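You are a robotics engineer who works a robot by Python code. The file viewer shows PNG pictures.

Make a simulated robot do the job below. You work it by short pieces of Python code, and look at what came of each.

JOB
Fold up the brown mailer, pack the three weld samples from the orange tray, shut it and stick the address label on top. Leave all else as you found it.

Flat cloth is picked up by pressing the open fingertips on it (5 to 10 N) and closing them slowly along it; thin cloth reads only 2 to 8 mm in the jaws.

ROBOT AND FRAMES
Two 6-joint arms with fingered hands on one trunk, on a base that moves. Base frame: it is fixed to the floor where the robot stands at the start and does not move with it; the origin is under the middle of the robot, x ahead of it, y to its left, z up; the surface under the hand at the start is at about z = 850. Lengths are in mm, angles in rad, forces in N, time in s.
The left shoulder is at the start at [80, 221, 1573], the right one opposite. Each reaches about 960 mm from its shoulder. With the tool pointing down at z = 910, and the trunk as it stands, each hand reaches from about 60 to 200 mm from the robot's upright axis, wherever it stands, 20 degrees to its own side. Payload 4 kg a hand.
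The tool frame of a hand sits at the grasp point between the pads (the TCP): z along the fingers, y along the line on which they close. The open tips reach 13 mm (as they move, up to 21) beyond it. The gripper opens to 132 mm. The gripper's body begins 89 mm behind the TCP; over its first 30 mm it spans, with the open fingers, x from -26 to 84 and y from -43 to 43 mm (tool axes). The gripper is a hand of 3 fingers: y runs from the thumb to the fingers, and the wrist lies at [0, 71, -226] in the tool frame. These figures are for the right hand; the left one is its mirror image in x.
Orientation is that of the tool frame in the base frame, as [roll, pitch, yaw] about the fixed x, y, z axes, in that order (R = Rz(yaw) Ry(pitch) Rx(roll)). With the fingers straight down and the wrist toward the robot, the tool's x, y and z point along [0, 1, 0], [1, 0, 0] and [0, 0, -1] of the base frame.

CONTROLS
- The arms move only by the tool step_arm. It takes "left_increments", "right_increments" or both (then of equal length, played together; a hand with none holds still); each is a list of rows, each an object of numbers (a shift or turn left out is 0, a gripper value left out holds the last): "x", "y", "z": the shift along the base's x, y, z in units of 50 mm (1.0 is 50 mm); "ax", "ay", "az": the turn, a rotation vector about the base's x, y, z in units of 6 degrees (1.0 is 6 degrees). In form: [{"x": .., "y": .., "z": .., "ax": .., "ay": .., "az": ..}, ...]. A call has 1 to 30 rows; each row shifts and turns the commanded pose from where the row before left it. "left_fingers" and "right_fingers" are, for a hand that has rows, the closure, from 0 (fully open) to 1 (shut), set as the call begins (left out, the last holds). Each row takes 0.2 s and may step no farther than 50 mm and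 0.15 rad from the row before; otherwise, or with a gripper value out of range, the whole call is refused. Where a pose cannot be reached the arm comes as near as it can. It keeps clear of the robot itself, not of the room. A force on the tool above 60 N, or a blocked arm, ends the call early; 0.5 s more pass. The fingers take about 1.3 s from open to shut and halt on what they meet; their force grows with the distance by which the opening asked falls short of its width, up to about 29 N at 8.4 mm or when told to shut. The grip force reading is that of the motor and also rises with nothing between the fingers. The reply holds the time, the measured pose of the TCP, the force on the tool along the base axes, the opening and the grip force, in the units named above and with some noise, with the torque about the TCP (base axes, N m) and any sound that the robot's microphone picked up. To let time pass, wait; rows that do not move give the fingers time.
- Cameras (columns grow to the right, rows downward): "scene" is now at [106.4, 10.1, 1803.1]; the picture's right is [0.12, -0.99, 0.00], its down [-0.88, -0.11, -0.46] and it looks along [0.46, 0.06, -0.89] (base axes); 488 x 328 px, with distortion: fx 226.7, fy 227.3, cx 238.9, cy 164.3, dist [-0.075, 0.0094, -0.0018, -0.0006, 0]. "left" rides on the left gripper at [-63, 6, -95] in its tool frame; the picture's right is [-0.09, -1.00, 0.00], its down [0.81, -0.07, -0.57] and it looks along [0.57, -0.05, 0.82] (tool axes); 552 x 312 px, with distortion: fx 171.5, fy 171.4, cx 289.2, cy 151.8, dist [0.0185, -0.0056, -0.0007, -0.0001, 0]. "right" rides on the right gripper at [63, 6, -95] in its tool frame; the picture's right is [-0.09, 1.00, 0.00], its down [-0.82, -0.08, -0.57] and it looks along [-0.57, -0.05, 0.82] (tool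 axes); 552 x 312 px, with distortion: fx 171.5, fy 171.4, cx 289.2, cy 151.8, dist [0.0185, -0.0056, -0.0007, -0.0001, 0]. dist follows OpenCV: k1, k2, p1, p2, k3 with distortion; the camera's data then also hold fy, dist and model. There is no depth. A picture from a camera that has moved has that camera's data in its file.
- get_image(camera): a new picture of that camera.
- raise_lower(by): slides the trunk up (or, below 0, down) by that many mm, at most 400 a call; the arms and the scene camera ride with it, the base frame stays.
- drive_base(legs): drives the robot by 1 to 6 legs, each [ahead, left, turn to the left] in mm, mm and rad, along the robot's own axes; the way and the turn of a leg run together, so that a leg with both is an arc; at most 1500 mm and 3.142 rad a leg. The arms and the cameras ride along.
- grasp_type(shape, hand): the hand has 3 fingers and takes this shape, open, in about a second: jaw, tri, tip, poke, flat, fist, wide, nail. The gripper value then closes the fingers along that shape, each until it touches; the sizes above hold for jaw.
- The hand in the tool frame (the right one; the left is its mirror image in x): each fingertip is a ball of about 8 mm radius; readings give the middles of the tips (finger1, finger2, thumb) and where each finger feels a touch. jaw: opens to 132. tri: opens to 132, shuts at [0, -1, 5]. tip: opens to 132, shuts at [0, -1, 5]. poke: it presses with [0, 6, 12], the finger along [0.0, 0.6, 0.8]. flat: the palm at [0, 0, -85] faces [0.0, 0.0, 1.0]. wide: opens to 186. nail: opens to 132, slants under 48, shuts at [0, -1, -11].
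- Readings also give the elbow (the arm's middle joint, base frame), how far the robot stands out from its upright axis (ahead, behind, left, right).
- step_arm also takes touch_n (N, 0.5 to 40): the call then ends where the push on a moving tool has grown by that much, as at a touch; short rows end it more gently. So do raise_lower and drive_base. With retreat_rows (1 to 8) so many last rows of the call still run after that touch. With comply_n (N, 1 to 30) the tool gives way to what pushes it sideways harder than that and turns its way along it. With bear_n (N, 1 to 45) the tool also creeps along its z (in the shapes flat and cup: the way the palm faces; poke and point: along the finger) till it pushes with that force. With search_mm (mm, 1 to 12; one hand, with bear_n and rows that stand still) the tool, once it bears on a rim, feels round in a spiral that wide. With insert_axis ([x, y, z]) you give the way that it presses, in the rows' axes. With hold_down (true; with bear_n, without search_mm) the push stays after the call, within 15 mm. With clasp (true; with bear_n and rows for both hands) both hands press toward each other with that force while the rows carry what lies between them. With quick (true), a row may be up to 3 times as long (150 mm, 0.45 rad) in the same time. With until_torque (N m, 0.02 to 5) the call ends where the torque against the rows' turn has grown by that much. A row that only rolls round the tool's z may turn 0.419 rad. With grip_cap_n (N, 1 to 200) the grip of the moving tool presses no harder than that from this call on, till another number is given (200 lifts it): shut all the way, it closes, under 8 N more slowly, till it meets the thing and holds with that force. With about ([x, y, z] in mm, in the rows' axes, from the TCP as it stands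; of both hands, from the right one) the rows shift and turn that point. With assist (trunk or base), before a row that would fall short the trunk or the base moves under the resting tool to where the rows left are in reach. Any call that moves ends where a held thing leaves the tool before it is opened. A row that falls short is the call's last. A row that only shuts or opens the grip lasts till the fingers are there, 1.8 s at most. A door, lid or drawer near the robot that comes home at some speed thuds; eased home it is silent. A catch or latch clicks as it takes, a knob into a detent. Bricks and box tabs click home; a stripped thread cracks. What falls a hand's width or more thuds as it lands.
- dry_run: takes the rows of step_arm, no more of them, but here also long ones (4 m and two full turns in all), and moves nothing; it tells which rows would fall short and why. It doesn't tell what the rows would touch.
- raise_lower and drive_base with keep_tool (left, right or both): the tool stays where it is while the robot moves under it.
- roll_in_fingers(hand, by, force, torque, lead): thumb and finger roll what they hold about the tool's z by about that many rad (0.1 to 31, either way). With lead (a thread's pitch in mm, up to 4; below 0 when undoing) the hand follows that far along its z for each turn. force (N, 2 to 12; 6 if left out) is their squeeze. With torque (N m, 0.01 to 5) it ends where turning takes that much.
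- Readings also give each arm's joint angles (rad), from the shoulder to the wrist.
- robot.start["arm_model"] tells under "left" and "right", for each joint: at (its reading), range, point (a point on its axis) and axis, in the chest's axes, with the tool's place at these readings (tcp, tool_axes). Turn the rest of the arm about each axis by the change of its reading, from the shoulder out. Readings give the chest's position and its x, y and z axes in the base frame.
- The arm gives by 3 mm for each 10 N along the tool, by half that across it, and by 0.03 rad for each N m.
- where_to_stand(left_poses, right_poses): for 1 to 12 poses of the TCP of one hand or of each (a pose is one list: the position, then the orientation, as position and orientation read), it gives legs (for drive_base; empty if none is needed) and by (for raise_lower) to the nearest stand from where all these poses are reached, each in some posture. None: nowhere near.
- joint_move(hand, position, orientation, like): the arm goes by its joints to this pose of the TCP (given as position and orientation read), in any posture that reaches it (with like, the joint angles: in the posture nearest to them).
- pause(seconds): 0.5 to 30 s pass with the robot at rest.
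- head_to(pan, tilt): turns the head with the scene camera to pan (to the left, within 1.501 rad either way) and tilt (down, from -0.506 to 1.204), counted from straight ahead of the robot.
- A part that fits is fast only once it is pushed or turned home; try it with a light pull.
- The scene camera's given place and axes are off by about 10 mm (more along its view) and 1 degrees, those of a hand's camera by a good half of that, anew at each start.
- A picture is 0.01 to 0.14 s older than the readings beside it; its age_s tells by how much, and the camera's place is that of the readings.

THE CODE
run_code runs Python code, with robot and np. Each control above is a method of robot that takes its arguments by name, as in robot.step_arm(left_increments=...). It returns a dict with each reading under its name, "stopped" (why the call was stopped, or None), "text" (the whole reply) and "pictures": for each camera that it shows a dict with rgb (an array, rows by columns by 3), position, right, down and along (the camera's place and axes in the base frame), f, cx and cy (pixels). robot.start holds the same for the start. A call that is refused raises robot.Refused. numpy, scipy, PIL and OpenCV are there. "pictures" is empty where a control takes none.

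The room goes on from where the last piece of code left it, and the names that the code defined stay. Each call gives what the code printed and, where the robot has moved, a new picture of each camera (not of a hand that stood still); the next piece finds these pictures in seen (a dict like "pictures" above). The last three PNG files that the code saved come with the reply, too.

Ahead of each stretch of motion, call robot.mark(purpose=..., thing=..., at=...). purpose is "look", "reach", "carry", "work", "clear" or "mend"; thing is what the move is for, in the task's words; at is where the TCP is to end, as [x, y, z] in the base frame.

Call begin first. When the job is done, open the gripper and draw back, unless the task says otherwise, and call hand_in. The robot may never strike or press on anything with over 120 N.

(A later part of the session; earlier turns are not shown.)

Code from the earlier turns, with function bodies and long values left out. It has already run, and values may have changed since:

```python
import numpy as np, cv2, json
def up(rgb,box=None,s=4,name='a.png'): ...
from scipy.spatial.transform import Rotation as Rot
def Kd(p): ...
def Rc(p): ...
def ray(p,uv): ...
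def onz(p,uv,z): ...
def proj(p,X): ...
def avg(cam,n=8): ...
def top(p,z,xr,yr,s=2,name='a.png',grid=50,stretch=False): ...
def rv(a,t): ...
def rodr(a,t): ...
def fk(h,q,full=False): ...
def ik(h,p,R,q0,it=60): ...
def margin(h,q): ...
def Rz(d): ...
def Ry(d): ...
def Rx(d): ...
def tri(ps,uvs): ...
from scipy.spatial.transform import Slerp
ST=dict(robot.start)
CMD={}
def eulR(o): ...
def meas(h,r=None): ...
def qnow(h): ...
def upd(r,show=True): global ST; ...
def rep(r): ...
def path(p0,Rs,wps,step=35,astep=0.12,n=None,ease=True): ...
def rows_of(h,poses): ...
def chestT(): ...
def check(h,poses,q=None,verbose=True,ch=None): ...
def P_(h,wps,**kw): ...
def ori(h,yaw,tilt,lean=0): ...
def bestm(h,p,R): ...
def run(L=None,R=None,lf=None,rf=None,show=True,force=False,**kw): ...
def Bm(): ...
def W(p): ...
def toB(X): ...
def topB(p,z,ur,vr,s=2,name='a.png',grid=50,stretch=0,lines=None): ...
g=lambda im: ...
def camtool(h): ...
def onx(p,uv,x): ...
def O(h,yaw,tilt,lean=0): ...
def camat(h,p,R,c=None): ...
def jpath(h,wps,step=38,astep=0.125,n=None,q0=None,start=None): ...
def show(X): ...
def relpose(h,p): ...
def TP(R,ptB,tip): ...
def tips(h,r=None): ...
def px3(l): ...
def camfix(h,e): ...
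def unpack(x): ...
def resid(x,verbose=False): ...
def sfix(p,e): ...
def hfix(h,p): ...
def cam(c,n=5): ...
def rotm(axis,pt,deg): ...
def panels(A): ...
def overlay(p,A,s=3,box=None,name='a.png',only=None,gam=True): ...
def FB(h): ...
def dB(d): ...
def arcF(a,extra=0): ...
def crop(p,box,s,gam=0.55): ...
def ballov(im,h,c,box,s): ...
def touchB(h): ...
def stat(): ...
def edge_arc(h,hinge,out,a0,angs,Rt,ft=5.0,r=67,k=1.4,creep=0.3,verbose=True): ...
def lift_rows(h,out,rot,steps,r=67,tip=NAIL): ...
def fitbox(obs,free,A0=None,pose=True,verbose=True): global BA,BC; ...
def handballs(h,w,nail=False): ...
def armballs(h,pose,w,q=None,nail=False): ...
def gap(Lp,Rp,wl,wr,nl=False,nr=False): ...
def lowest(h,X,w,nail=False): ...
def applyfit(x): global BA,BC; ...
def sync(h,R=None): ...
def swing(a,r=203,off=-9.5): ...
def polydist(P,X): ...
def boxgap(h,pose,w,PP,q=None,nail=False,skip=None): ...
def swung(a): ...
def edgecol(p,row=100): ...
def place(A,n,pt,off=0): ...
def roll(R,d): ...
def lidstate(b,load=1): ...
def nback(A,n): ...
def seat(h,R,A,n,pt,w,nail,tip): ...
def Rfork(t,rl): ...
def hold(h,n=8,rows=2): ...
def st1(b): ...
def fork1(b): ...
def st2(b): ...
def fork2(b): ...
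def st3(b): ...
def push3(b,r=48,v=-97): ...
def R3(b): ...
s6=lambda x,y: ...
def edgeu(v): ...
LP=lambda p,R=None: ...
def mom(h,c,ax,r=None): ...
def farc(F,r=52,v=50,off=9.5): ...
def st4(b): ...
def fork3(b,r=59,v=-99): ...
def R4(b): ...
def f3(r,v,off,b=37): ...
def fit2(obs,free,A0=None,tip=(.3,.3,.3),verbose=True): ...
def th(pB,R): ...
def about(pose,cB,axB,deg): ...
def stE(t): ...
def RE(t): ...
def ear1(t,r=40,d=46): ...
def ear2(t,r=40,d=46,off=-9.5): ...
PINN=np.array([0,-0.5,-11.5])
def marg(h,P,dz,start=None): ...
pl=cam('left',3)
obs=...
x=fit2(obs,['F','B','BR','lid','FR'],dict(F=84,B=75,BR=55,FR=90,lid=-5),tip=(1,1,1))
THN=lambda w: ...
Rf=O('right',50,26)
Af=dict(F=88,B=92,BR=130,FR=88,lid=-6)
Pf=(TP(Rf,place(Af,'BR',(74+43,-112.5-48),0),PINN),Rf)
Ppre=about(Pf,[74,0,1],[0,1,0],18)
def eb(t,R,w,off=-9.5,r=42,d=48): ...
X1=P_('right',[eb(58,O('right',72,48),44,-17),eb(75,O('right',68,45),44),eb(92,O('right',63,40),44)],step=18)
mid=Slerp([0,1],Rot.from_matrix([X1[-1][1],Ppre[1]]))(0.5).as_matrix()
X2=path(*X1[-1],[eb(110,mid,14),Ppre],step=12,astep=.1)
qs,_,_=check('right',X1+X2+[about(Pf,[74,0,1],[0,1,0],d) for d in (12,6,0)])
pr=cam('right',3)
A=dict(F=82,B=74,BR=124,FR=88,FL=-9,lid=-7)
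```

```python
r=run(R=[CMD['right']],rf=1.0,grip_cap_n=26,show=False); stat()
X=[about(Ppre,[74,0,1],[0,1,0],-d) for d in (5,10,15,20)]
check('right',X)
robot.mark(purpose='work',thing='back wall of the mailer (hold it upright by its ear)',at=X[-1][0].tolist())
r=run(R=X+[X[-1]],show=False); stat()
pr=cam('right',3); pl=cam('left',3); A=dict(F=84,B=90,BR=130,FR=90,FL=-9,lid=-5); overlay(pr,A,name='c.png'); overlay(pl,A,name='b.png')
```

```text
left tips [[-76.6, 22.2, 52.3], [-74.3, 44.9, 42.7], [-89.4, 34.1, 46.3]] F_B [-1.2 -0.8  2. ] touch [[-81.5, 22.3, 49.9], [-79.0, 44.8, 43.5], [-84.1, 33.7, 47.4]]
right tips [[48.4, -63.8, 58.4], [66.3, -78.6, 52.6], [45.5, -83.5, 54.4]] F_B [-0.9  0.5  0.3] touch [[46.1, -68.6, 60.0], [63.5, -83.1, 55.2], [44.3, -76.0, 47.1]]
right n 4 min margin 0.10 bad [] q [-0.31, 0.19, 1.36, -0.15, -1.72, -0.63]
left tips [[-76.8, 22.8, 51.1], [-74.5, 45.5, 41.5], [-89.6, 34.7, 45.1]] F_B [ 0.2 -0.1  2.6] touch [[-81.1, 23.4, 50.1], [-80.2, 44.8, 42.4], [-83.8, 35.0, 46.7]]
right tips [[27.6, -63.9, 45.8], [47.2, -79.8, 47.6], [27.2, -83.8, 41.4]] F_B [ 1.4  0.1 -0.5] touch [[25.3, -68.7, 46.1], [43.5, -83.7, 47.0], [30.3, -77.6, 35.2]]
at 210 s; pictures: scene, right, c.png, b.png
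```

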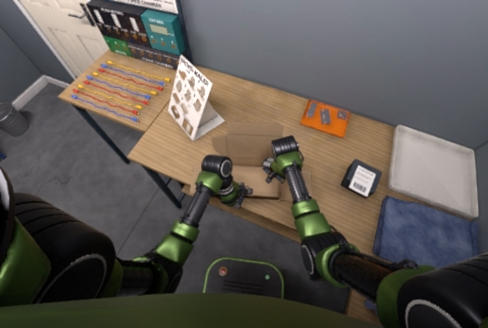

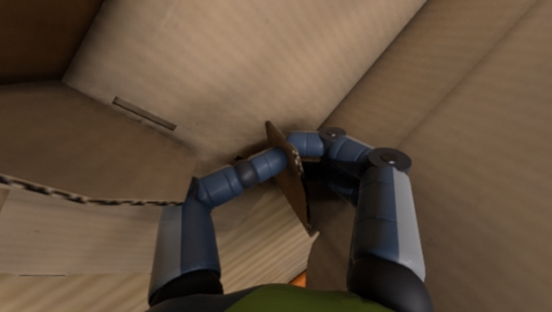

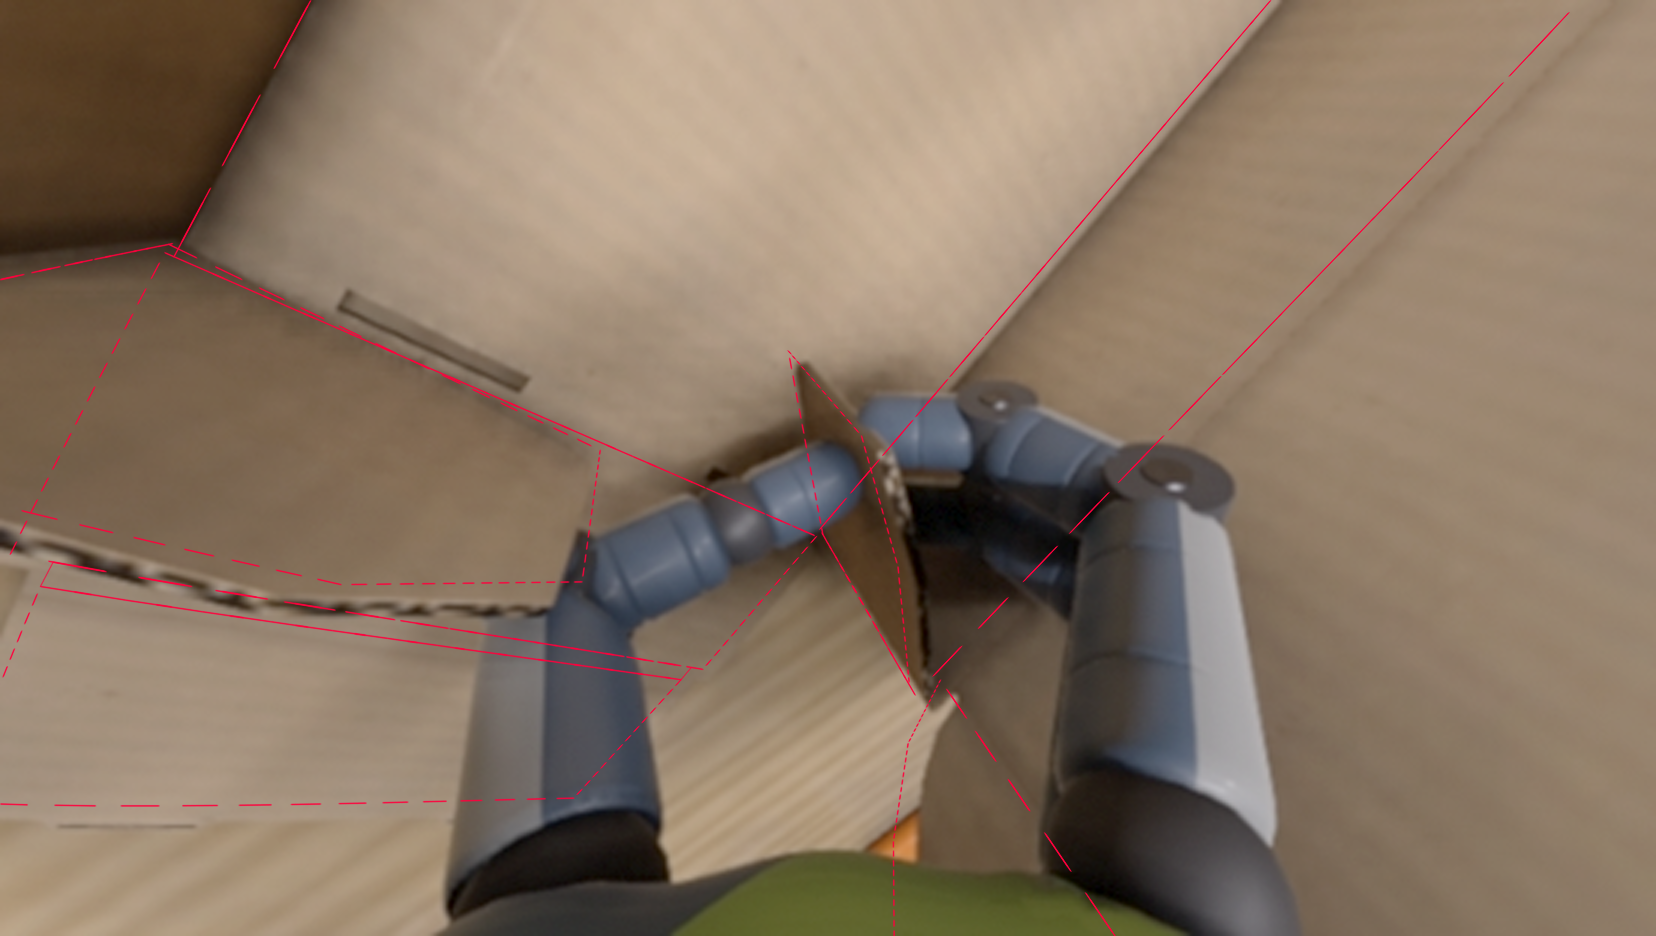

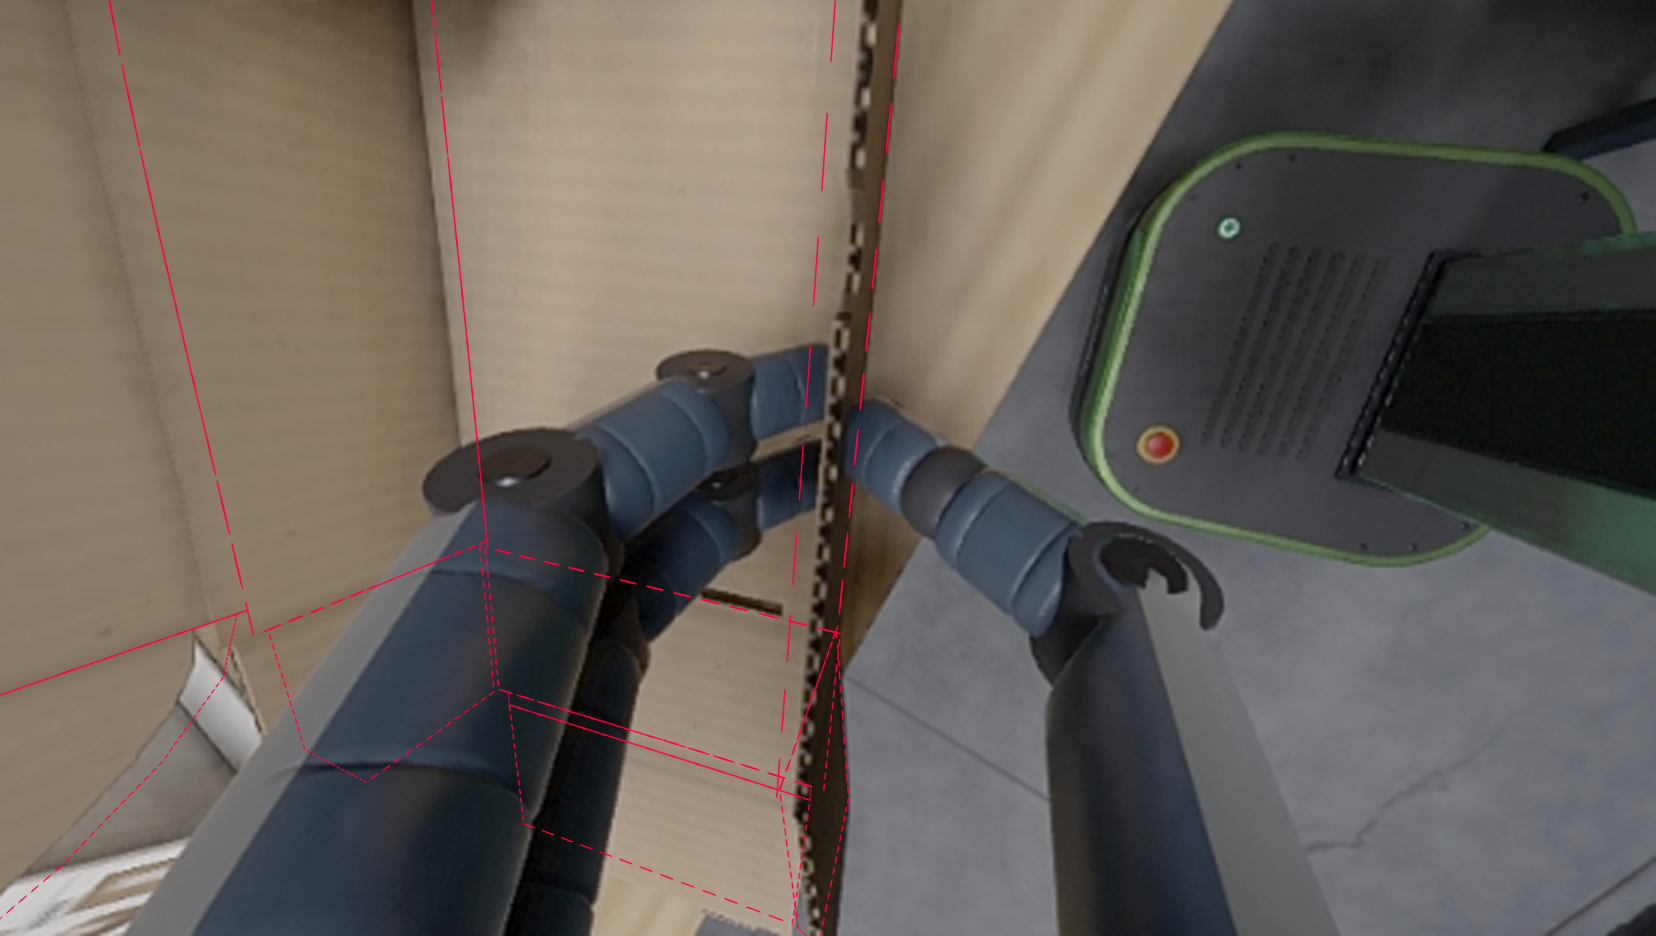

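```python
r=hold('right',20,rows=4); rep(r); stat()
pr=cam('right',3); pl=cam('left',3); A=dict(F=81,B=92,BR=130,FR=90,FL=-9,lid=-5); overlay(pr,A,name='c.png'); overlay(pl,A,name='b.png')
```

```text
t=211.4 stop=None
 l p=[368.6, 161.8, 898.4] F=[1.1, -0.7, 0.5] T=[-0.02, -0.07, 0.01] w=2.2 g=26.2
 r p=[528.3, 130.9, 872.5] F=[-5.2, -2.2, 17.3] T=[-0.3, -0.03, -0.11] w=4.2 g=26.2
  left_mean force: [1.26, -0.31, 0.83]
  left_touch: [[-11.6, 3.2, 4.0], [11.2, 3.3, 3.4], [0.4, -0.7, 2.3]]
  right_mean force: [-2.69, -0.86, 7.17]
  right_still pressing with: 20
  right_touch: [[11.7, 3.5, -14.0], [-11.6, 3.7, -13.3], [-1.2, -3.1, -7.1]]
  right joints allow a turn about the tool's z of: [3.665, -2.094]
left tips [[-77.4, 22.6, 50.9], [-75.1, 45.3, 41.3], [-90.2, 34.4, 44.9]] F_B [ 0.6 -1.2  0.5] touch [[-81.4, 23.4, 49.6], [-79.8, 45.0, 42.6], [-84.8, 35.2, 46.1]]
right tips [[27.4, -64.1, 36.5], [46.8, -79.2, 37.5], [27.9, -83.4, 33.6]] F_B [-5.6  0.8 17.3] touch [[25.3, -67.5, 36.4], [43.4, -82.1, 36.5], [33.5, -78.1, 27.6]]
at 211 s; pictures: scene, right, c.png, b.png
```

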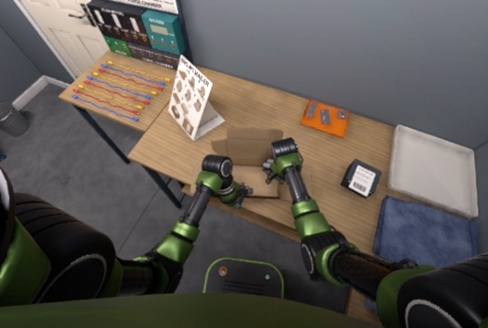

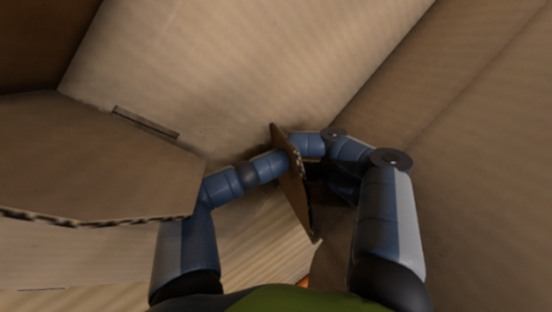

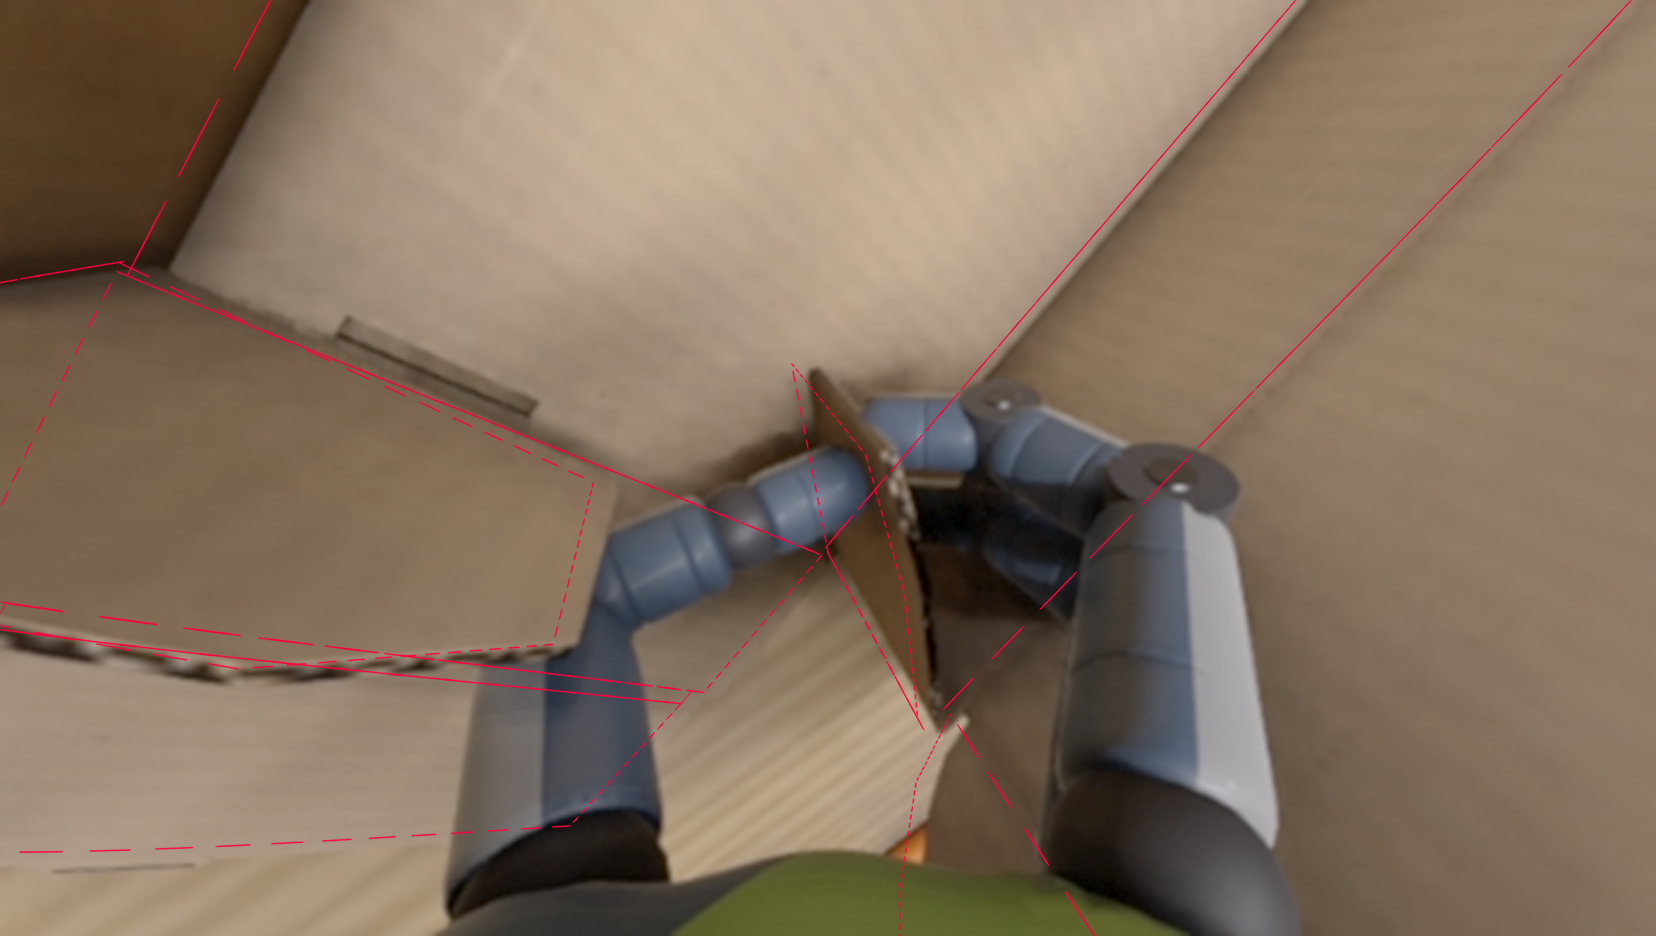

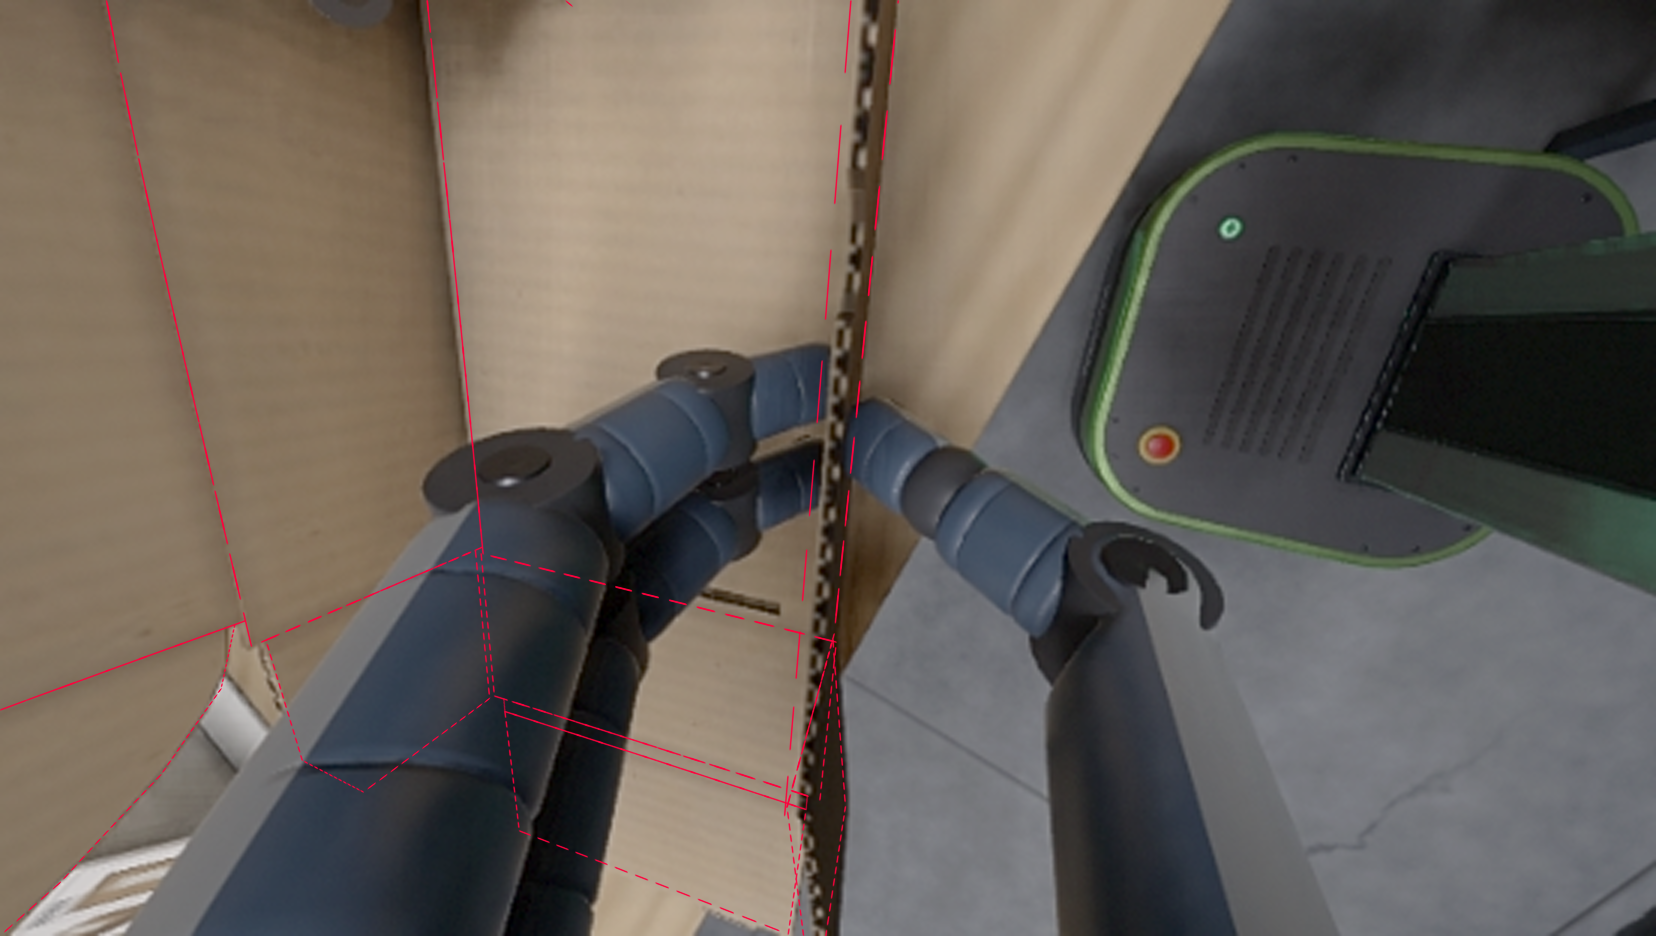

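```python
obs=[(pr,'base',(-24,-109.3),(533,408)),(pr,'base',(-54,-109.3),(342,327)),(pr,'lid',(142,-104.5),(965,718)),(pr,'base',((73,-100),(73,100)),(1305,3)),(pr,'base',((73,-100),(73,100)),(1010,355)),(pr,'base',((-73,-100),(-73,100)),(312,3)),(pr,'base',((-73,-100),(-73,100)),(180,260)),
(pl,'base',(-24,109.3),(704,592)),(pl,'base',(-54,109.3),(779,609)),(pl,'lid',(142,104.5),(237,625)),(pl,'base',((73,-100),(73,100)),(418,0)),(pl,'base',((73,-100),(73,100)),(466,420)),(pl,'lid',((142,-100),(142,100)),(110,3)),(pl,'F',((-141,-100,0),(-141,100,0)),(866,100)),(pl,'F',((-141,-100,0),(-141,100,0)),(816,700)),(pl,'F',((-74,-100,-1),(-74,100,-1)),(896,5))]
x=fit2(obs,['F','B'],dict(F=80,B=92),tip=(2,2,2)); applyfit(x)
THJ=lambda w: np.array([0,-w/2-9,4.3]); FIJ=lambda w: np.array([0,w/2+8,5.])
def lt(pB,R,w=60): return (TP(R,pB,THJ(w)),R)
def earL(t,r=25,d=46,off=-9.5):
    R=O('left',np.interp(t,[-12,100,150,166],[52,64,78,84]),54); return lt(place(dict(F=87,FL=t),'FL',(-74-r,112.5+d),off),R)
p0,R0_=CMD['left']; p0=meas('left')[0]; sync('left')
Xa=P_('left',[(p0+dB([10,0,1]),None)],step=6)
Xb=path(*Xa[-1],[(W([-80,60,100]),O('left',15,32,12)),lt([-106,130,62],O('left',42,48)),earL(-9,off=-17)],step=32)
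tsL=[6,24,43,62,81,100,119,137,153,165]; Xc=[earL(t) for t in tsL]
qs,_,_=check('left',Xa+Xb+Xc); AA=dict(F=88,B=92,BR=130,FR=88,FL=-9,lid=-5)
for p in Xb: PP=panels(AA); print(toB(p[0]+p[1]@THJ(60)).round(),boxgap('left',p,60,{k:PP[k] for k in('F','FL','SL')}))
for t,p in zip(tsL,Xc): PP=panels(dict(AA,FL=t)); print(t,toB(p[0]+p[1]@THJ(60)).round(),boxgap('left',p,60,{k:PP[k] for k in('F','FL','SL','base')},None,False,[20]))
print(gap(Xa+Xb+Xc,None,60,2,False,True))
```

```text
shift [1.9 0.9 0.4] pitch,roll,lift [ 0.7 -0.4 -0.4] {'F': 77.1, 'B': 89.5} res [-1.4  0.7  0.   0.9 -0.2 -2.6  1.   2.2  0.2  0.4 -1.5  0.9 -0.6  1.1
  0.   0.3 -0.7 -0.5 -2.7  0.  -0.  -1. ]
left n 21 min margin 0.06 bad [] q [-0.04, -0.1, 1.66, 0.24, -1.51, -1.36]
[-112.   44.   47.] {'F': 26, 'FL': 59, 'SL': 84}
[-112.   54.   60.] {'F': 27, 'FL': 59, 'SL': 84}
[-110.   64.   72.] {'F': 26, 'FL': 50, 'SL': 86}
[-110.   79.   73.] {'F': 25, 'FL': 39, 'SL': 79}
[-109.   95.   69.] {'F': 24, 'FL': 28, 'SL': 70}
[-108.  111.   66.] {'F': 23, 'FL': 22, 'SL': 64}
[-106.  127.   63.] {'F': 25, 'FL': 19, 'SL': 60}
[-103.  141.   46.] {'F': 28, 'FL': 14, 'SL': 44}
[-99. 155.  25.] {'F': 10, 'FL': 9, 'SL': 25}
6 [-80. 159.  26.] {'F': 15, 'FL': 6, 'SL': 21, 'base': 50}
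24 [-65. 158.  26.] {'F': 25, 'FL': 8, 'SL': 20, 'base': 49}
43 [-51. 153.  27.] {'F': 36, 'FL': 9, 'SL': 20, 'base': 45}
62 [-39. 142.  28.] {'F': 39, 'FL': 9, 'SL': 21, 'base': 37}
81 [-31. 129.  28.] {'F': 37, 'FL': 9, 'SL': 21, 'base': 28}
100 [-28. 114.  28.] {'F': 32, 'FL': 7, 'SL': 22, 'base': 22}
119 [-31.  99.  28.] {'F': 25, 'FL': 6, 'SL': 22, 'base': 21}
137 [-37.  85.  28.] {'F': 17, 'FL': 4, 'SL': 26, 'base': 21}
153 [-46.  76.  28.] {'F': 9, 'FL': 2, 'SL': 28, 'base': 21}
165 [-54.  71.  27.] {'F': 3, 'FL': 1, 'SL': 30, 'base': 20}
[64, 62, 65, 66, 69, 80, 92, 105, 118, 132, 149, 149, 147, 141, 131, 118, 103, 87, 72, 63, 60]
at 211 s; pictures: none, as the robot has not moved
```

```python
Xa=P_('left',[(p0+dB([16,0,1]),None)],step=6)
robot.mark(purpose='work',thing='front wall of the mailer (nudge it upright)',at=Xa[-1][0].tolist())
r=run(L=[CMD['left']]+Xa+[Xa[-1]],lf=0.945,show=False); stat(); sync('left')
Xb=P_('left',[(W([-76,62,102]),O('left',15,32,12)),lt([-106,130,62],O('left',42,48)),earL(-9,off=-17)],step=32)
robot.mark(purpose='reach',thing='left front ear of the mailer',at=Xb[-1][0].tolist())
r=run(L=Xb,lf=1-60/132,show=False); stat(); print(ST['left_gripper_width'],ST['left_fingertips'])
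pr=cam('right',3); pl=cam('left',3); overlay(pl,AA,name='b.png')
```

```text
left tips [[-61.5, 25.5, 53.4], [-59.0, 47.3, 44.6], [-80.6, 36.3, 47.0]] F_B [-1.7 -0.1  0.4] touch [None, None, [-73.1, 36.8, 46.1]]
right tips [[25.1, -65.5, 35.2], [45.0, -81.1, 35.3], [25.1, -84.9, 34.6]] F_B [-3.9  0.3 18.6] touch [[22.5, -69.5, 34.9], [41.1, -84.5, 34.8], [32.1, -81.1, 28.4]]
left tips [[-80.0, 110.6, 86.4], [-60.8, 124.3, 86.4], [-98.4, 153.9, 24.7]] F_B [-0.1 -0.4  0.1] touch None
right tips [[25.2, -65.5, 34.7], [45.0, -81.1, 34.8], [26.2, -84.8, 34.0]] F_B [-4.3 -1.  19.6] touch [[22.7, -69.2, 33.8], [40.0, -85.0, 34.0], [32.0, -80.1, 27.1]]
60.1 [[-11.8, 37.7, 4.8], [11.7, 38.1, 5.5], [-0.2, -39.0, 3.8]]
at 216 s; pictures: scene, right, left, b.png
```

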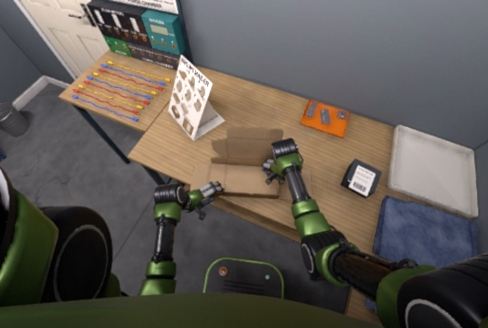

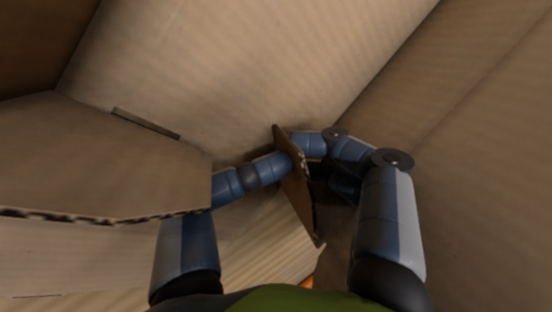

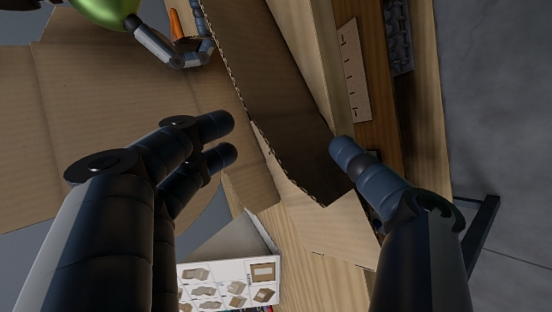

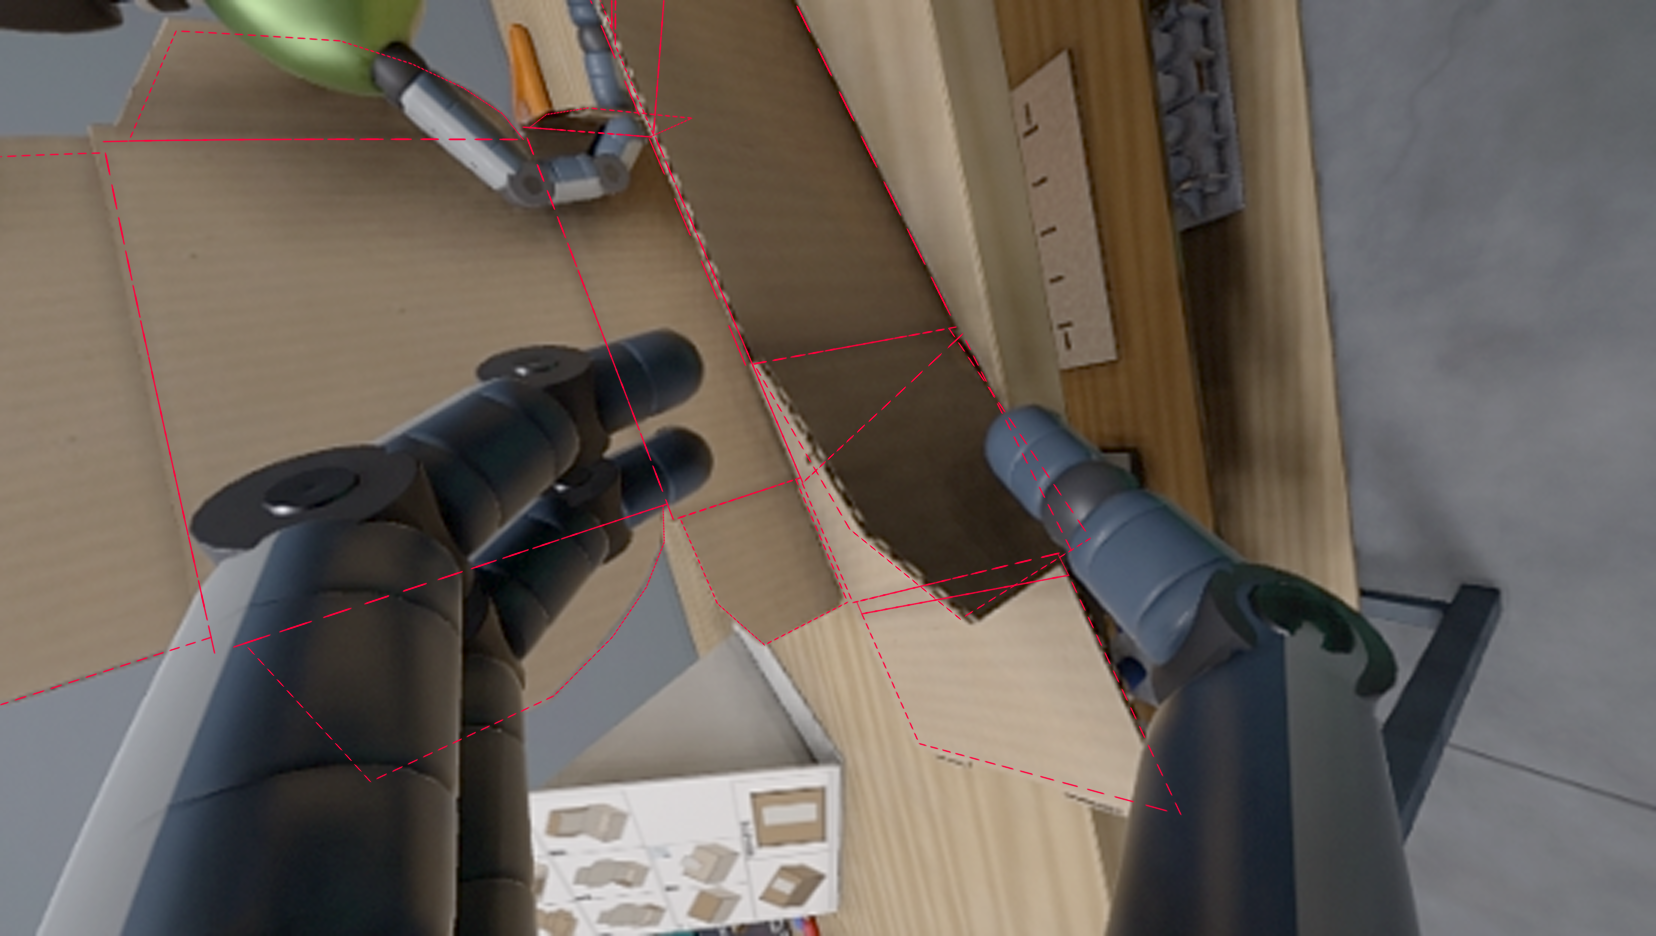

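```python
tsL=[6,24,43,62,81,100,119,136,150,161]; Xc=[earL(t) for t in tsL]
robot.mark(purpose='work',thing='left front ear of the mailer (fold it in)',at=Xc[-1][0].tolist())
r=run(L=Xc+[Xc[-1]]*3,show=False); stat(); print(np.array(r.get('left_mean force'))@Bm())
pl=cam('left',3); overlay(pl,dict(AA,F=86,FL=160),name='b.png')
def RB(t): return roll(O('left',np.interp(t,[0,100,165],[80,80,70]),np.interp(t,[0,60,165],[58,56,54])),np.interp(t,[0,50,140],[40,20,0]))
def earB(t,r=32,d=46,off=-9.5): return lt(place(dict(B=91,BL=t),'BL',(74+r,112.5+d),off),RB(t))
Xd=[earL(t) for t in (142,120,98,76)]
Xe=path(*Xd[-1],[lt([10,178,32],roll(O('left',72,56),15)),lt([62,200,33],RB(0)),lt([90,196,33],RB(0)),earB(0,off=-15)],step=28)
tsB=[8,26,45,64,83,102,121,138,152,162]; Xf=[earB(t) for t in tsB]
qs,_,_=check('left',Xd+Xe+Xf)
for p in Xe: PP=panels(dict(AA,FL=86)); print(toB(p[0]+p[1]@THJ(60)).round(),boxgap('left',p,60,{k:PP[k] for k in('FL','BL','DL','B','lid','SL','SL2')}))
for t,p in zip(tsB,Xf): PP=panels(dict(AA,FL=86,BL=t)); print(t,toB(p[0]+p[1]@THJ(60)).round(),boxgap('left',p,60,{k:PP[k] for k in('FL','BL','DL','B','lid')},None,False,[20]))
print(gap(Xe+Xf,None,60,2,False,True))
```

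```text
left tips [[-55.2, 25.6, 87.9], [-31.8, 28.1, 87.9], [-50.1, 72.8, 26.6]] F_B [ 1.1 -0.1 -1. ] touch [None, None, [-57.7, 68.8, 24.7]]
right tips [[24.9, -65.4, 34.9], [44.7, -81.1, 35.0], [25.9, -84.8, 34.2]] F_B [-4.6 -0.2 18.6] touch [[23.2, -69.6, 33.9], [40.0, -84.1, 35.8], [32.4, -80.8, 27.8]]
[0.5 0.6 0.2]
left n 25 min margin 0.52 bad [] q [-0.03, 0.11, 1.44, 0.22, -1.45, -1.15]
[-21. 146.  29.] {'FL': 21, 'BL': 64, 'DL': 60, 'B': 62, 'lid': 60, 'SL': 19, 'SL2': 32}
[ -9. 158.  30.] {'FL': 22, 'BL': 60, 'DL': 55, 'B': 59, 'lid': 56, 'SL': 20, 'SL2': 28}
[  2. 170.  31.] {'FL': 24, 'BL': 57, 'DL': 51, 'B': 57, 'lid': 55, 'SL': 21, 'SL2': 26}
[ 14. 180.  32.] {'FL': 28, 'BL': 50, 'DL': 47, 'B': 56, 'lid': 55, 'SL': 22, 'SL2': 24}
[ 25. 185.  32.] {'FL': 30, 'BL': 39, 'DL': 45, 'B': 55, 'lid': 55, 'SL': 22, 'SL2': 22}
[ 36. 190.  32.] {'FL': 33, 'BL': 29, 'DL': 42, 'B': 55, 'lid': 56, 'SL': 23, 'SL2': 22}
[ 47. 194.  32.] {'FL': 36, 'BL': 20, 'DL': 40, 'B': 55, 'lid': 57, 'SL': 24, 'SL2': 22}
[ 58. 198.  33.] {'FL': 41, 'BL': 14, 'DL': 39, 'B': 56, 'lid': 59, 'SL': 26, 'SL2': 23}
[ 76. 198.  33.] {'FL': 48, 'BL': 8, 'DL': 24, 'B': 47, 'lid': 50, 'SL': 26, 'SL2': 24}
[ 90. 184.  33.] {'FL': 48, 'BL': 8, 'DL': 8, 'B': 30, 'lid': 32, 'SL': 26, 'SL2': 29}
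[ 88. 158.  33.] {'FL': 39, 'BL': 5, 'DL': 9, 'B': 18, 'lid': 12, 'SL': 26, 'SL2': 35}
8 [ 76. 159.  33.] {'FL': 33, 'BL': 1, 'DL': 17, 'B': 24, 'lid': 19}
26 [ 62. 158.  33.] {'FL': 31, 'BL': 4, 'DL': 22, 'B': 30, 'lid': 24}
45 [ 48. 152.  33.] {'FL': 33, 'BL': 6, 'DL': 26, 'B': 34, 'lid': 26}
64 [ 36. 141.  32.] {'FL': 36, 'BL': 8, 'DL': 32, 'B': 38, 'lid': 31}
83 [ 29. 128.  32.] {'FL': 29, 'BL': 9, 'DL': 35, 'B': 39, 'lid': 32}
102 [ 26. 112.  32.] {'FL': 21, 'BL': 9, 'DL': 34, 'B': 36, 'lid': 29}
121 [29. 97. 32.] {'FL': 18, 'BL': 8, 'DL': 27, 'B': 28, 'lid': 18}
138 [36. 85. 32.] {'FL': 18, 'BL': 7, 'DL': 19, 'B': 20, 'lid': 5}
152 [43. 76. 32.] {'FL': 22, 'BL': 6, 'DL': 14, 'B': 17, 'lid': -4}
162 [50. 72. 33.] {'FL': 27, 'BL': 5, 'DL': 11, 'B': 16, 'lid': -8}
[133, 145, 158, 168, 174, 179, 184, 189, 190, 177, 152, 151, 148, 141, 131, 117, 102, 85, 72, 65, 62]
at 219 s; pictures: scene, left, b.png
```

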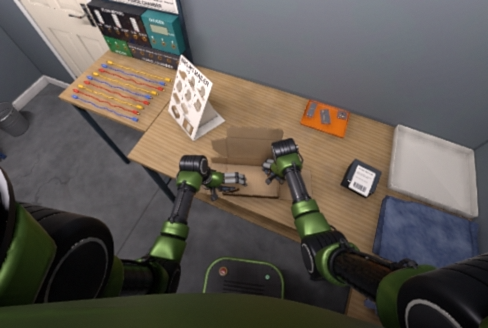

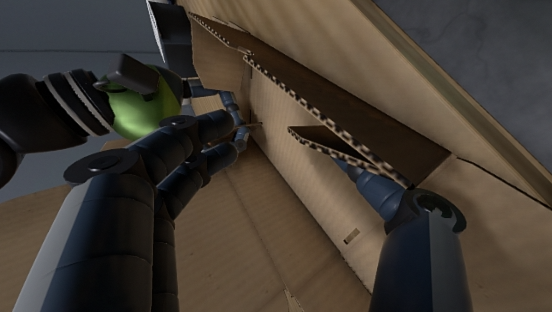

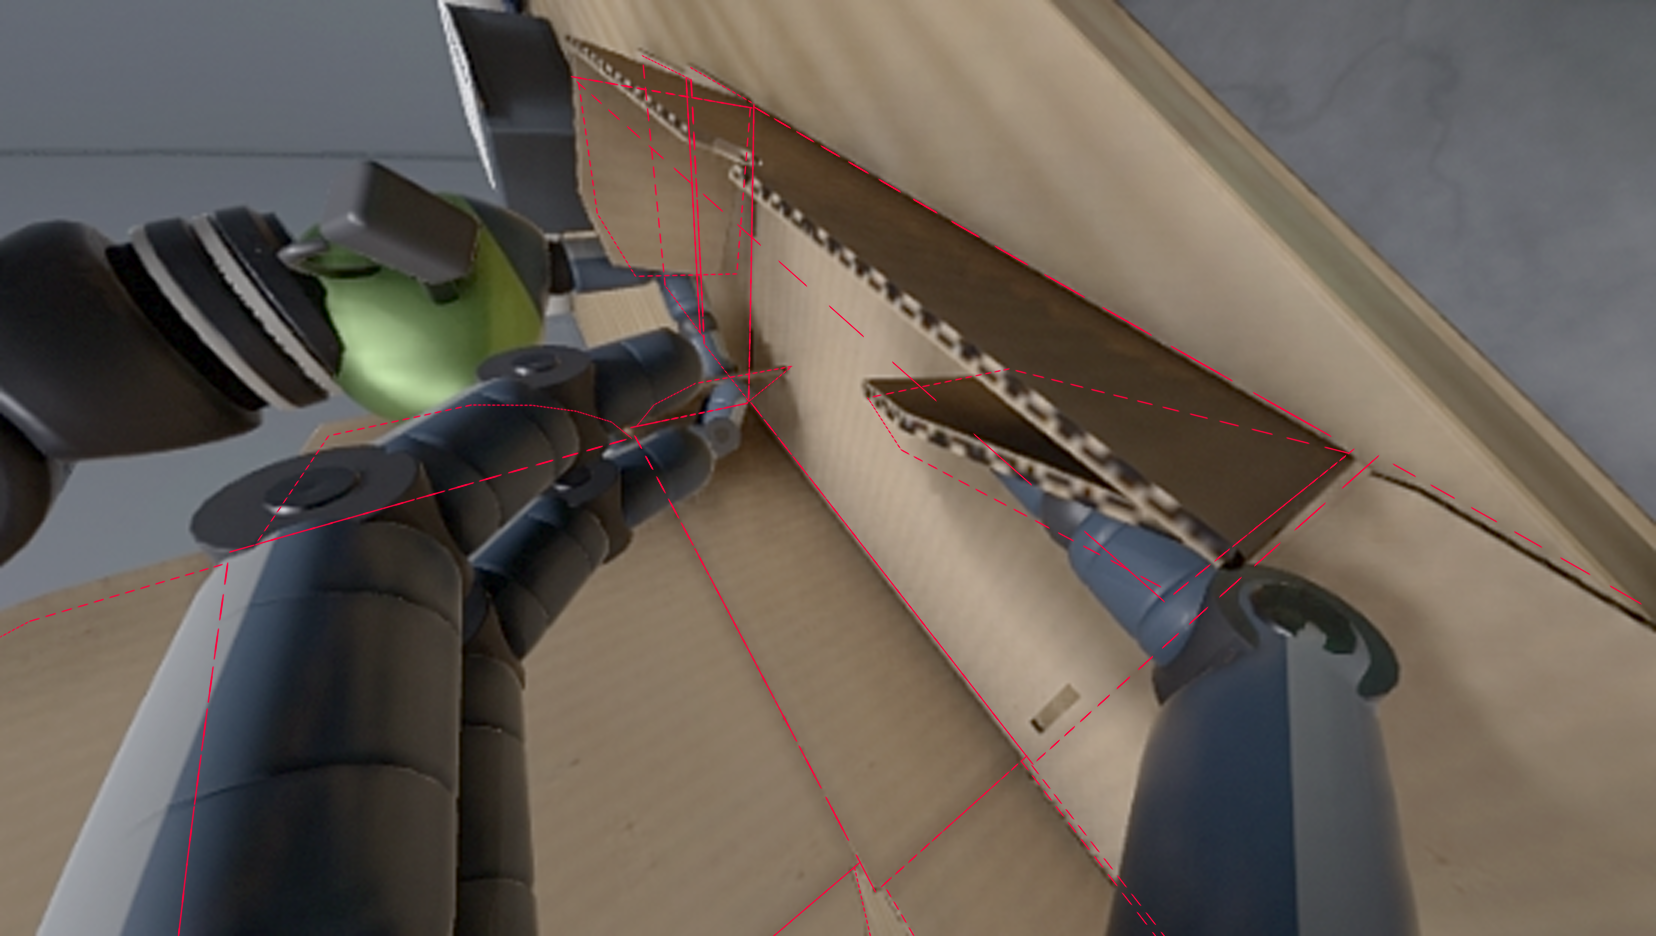

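```python
def RB(t): return roll(O('left',np.interp(t,[0,100,165],[80,80,76]),np.interp(t,[0,60,165],[58,56,54])),np.interp(t,[0,50,140],[40,20,9]))
Xe=path(*Xd[-1],[lt([10,178,32],roll(O('left',72,56),15)),lt([60,201,33],RB(0)),lt([91,200,33],RB(0)),earB(0,off=-15)],step=28)
Xf=[earB(t) for t in tsB]
for t,p in list(zip(tsB,Xf))[-3:]: PP=panels(dict(AA,FL=86,BL=t)); print(t,boxgap('left',p,60,{k:PP[k] for k in('FL','BL','DL','B','lid')},None,False,[20]))
robot.mark(purpose='reach',thing='left rear ear of the mailer',at=Xe[-1][0].tolist())
r=run(L=Xd+Xe,show=False); stat()
pl=cam('left',3); overlay(pl,dict(AA,F=81,FL=84),name='b.png')
```

```text
138 {'FL': 23, 'BL': 7, 'DL': 30, 'B': 29, 'lid': 19}
152 {'FL': 28, 'BL': 5, 'DL': 25, 'B': 21, 'lid': 10}
162 {'FL': 34, 'BL': 4, 'DL': 19, 'B': 15, 'lid': 3}
left tips [[38.0, 121.4, 75.3], [57.0, 115.9, 88.1], [92.3, 159.4, 31.9]] F_B [-0.7 -0.6 -0.7] touch None
right tips [[25.0, -65.3, 34.8], [44.8, -81.0, 34.9], [25.9, -84.7, 34.1]] F_B [-5.1 -0.7 19.1] touch [[23.0, -69.4, 33.5], [40.4, -84.7, 34.2], [34.3, -82.1, 27.7]]
at 223 s; pictures: scene, left, b.png
```

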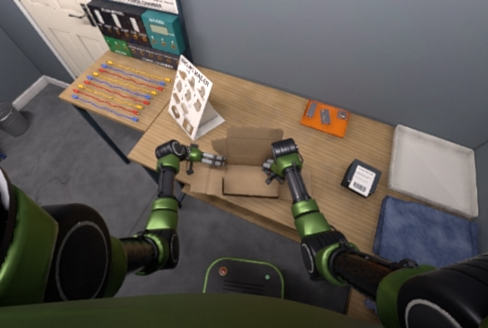

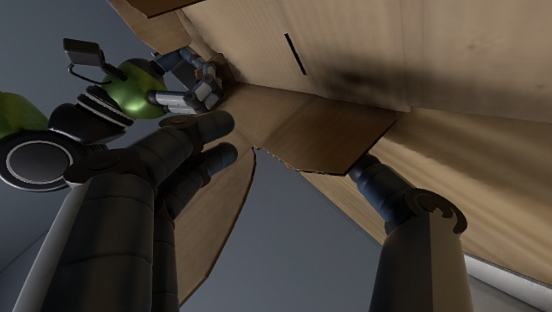

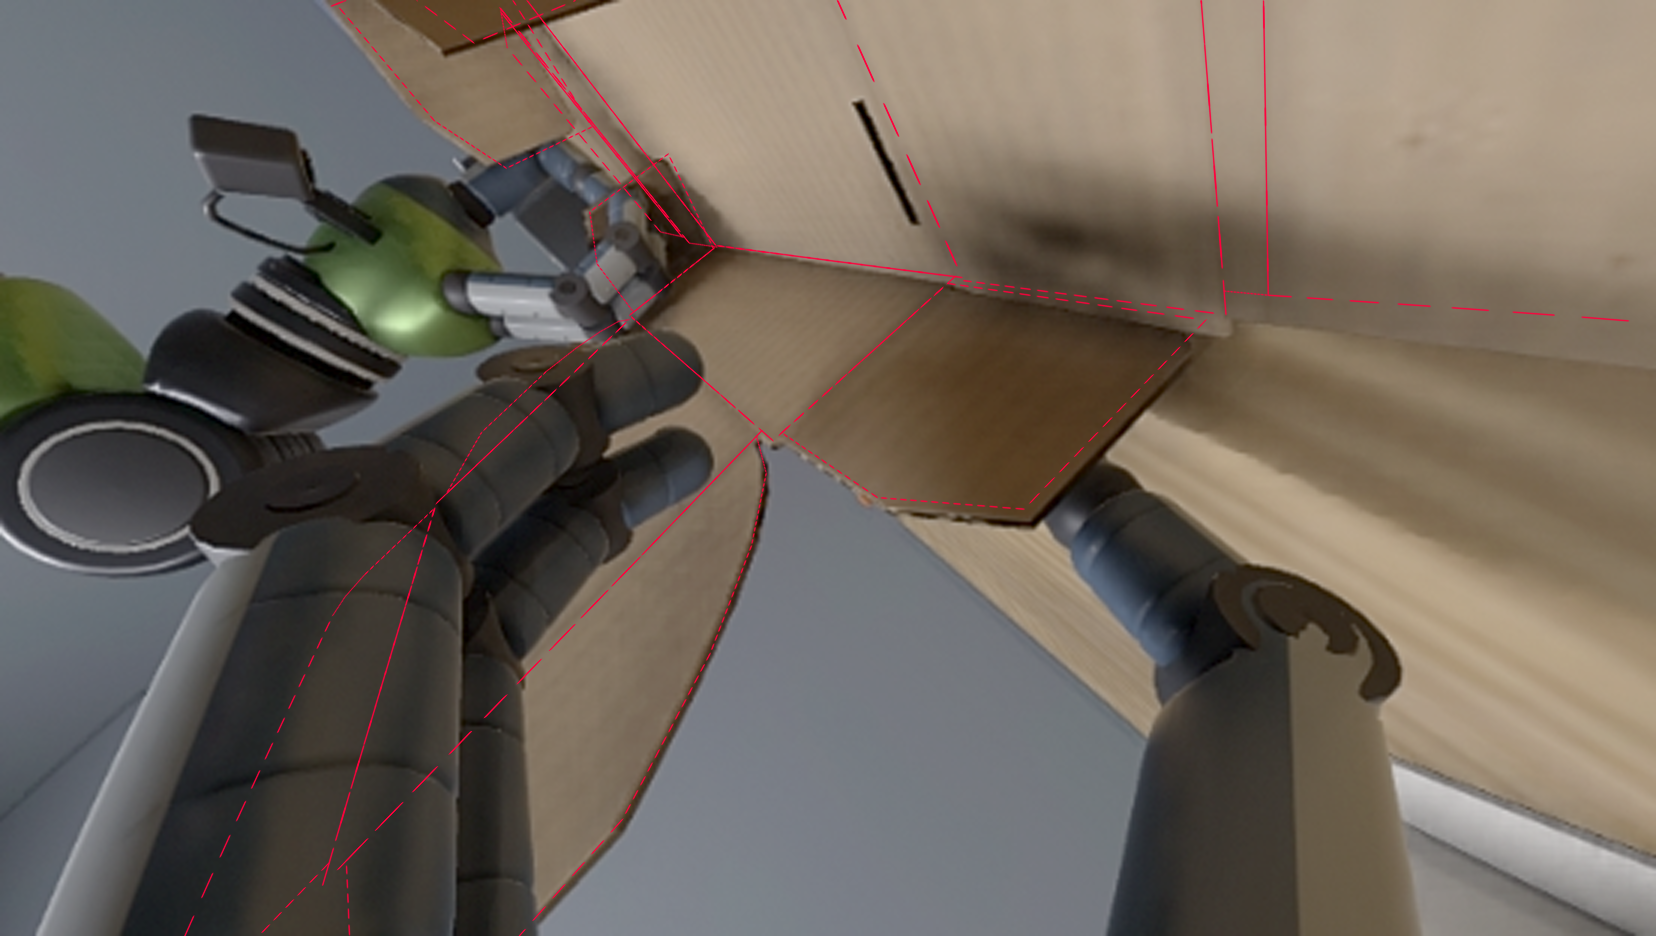

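```python
robot.mark(purpose='work',thing='left rear ear of the mailer (fold it in)',at=Xf[-1][0].tolist())
r=run(L=Xf[:5]+[Xf[4]],show=False); stat()
if abs(FB('left')).max()<4:
    r=run(L=Xf[5:]+[Xf[-1]]*3,show=False); stat(); print(np.array(r.get('left_mean force'))@Bm())
pl=cam('left',3); overlay(pl,dict(AA,F=81,FL=84,BL=160),name='b.png')
```

```text
left tips [[7.9, 85.0, 88.6], [30.8, 84.7, 94.0], [33.0, 132.2, 28.9]] F_B [2.1 6.7 0.9] touch [None, None, [31.4, 126.2, 30.2]]
right tips [[27.0, -65.5, 34.9], [46.8, -81.1, 35.0], [27.9, -84.8, 34.2]] F_B [-3.4 -2.5 18.7] touch [[25.4, -68.9, 34.5], [42.6, -84.7, 34.3], [35.9, -82.3, 27.9]]
at 225 s; pictures: scene, left, b.png
```

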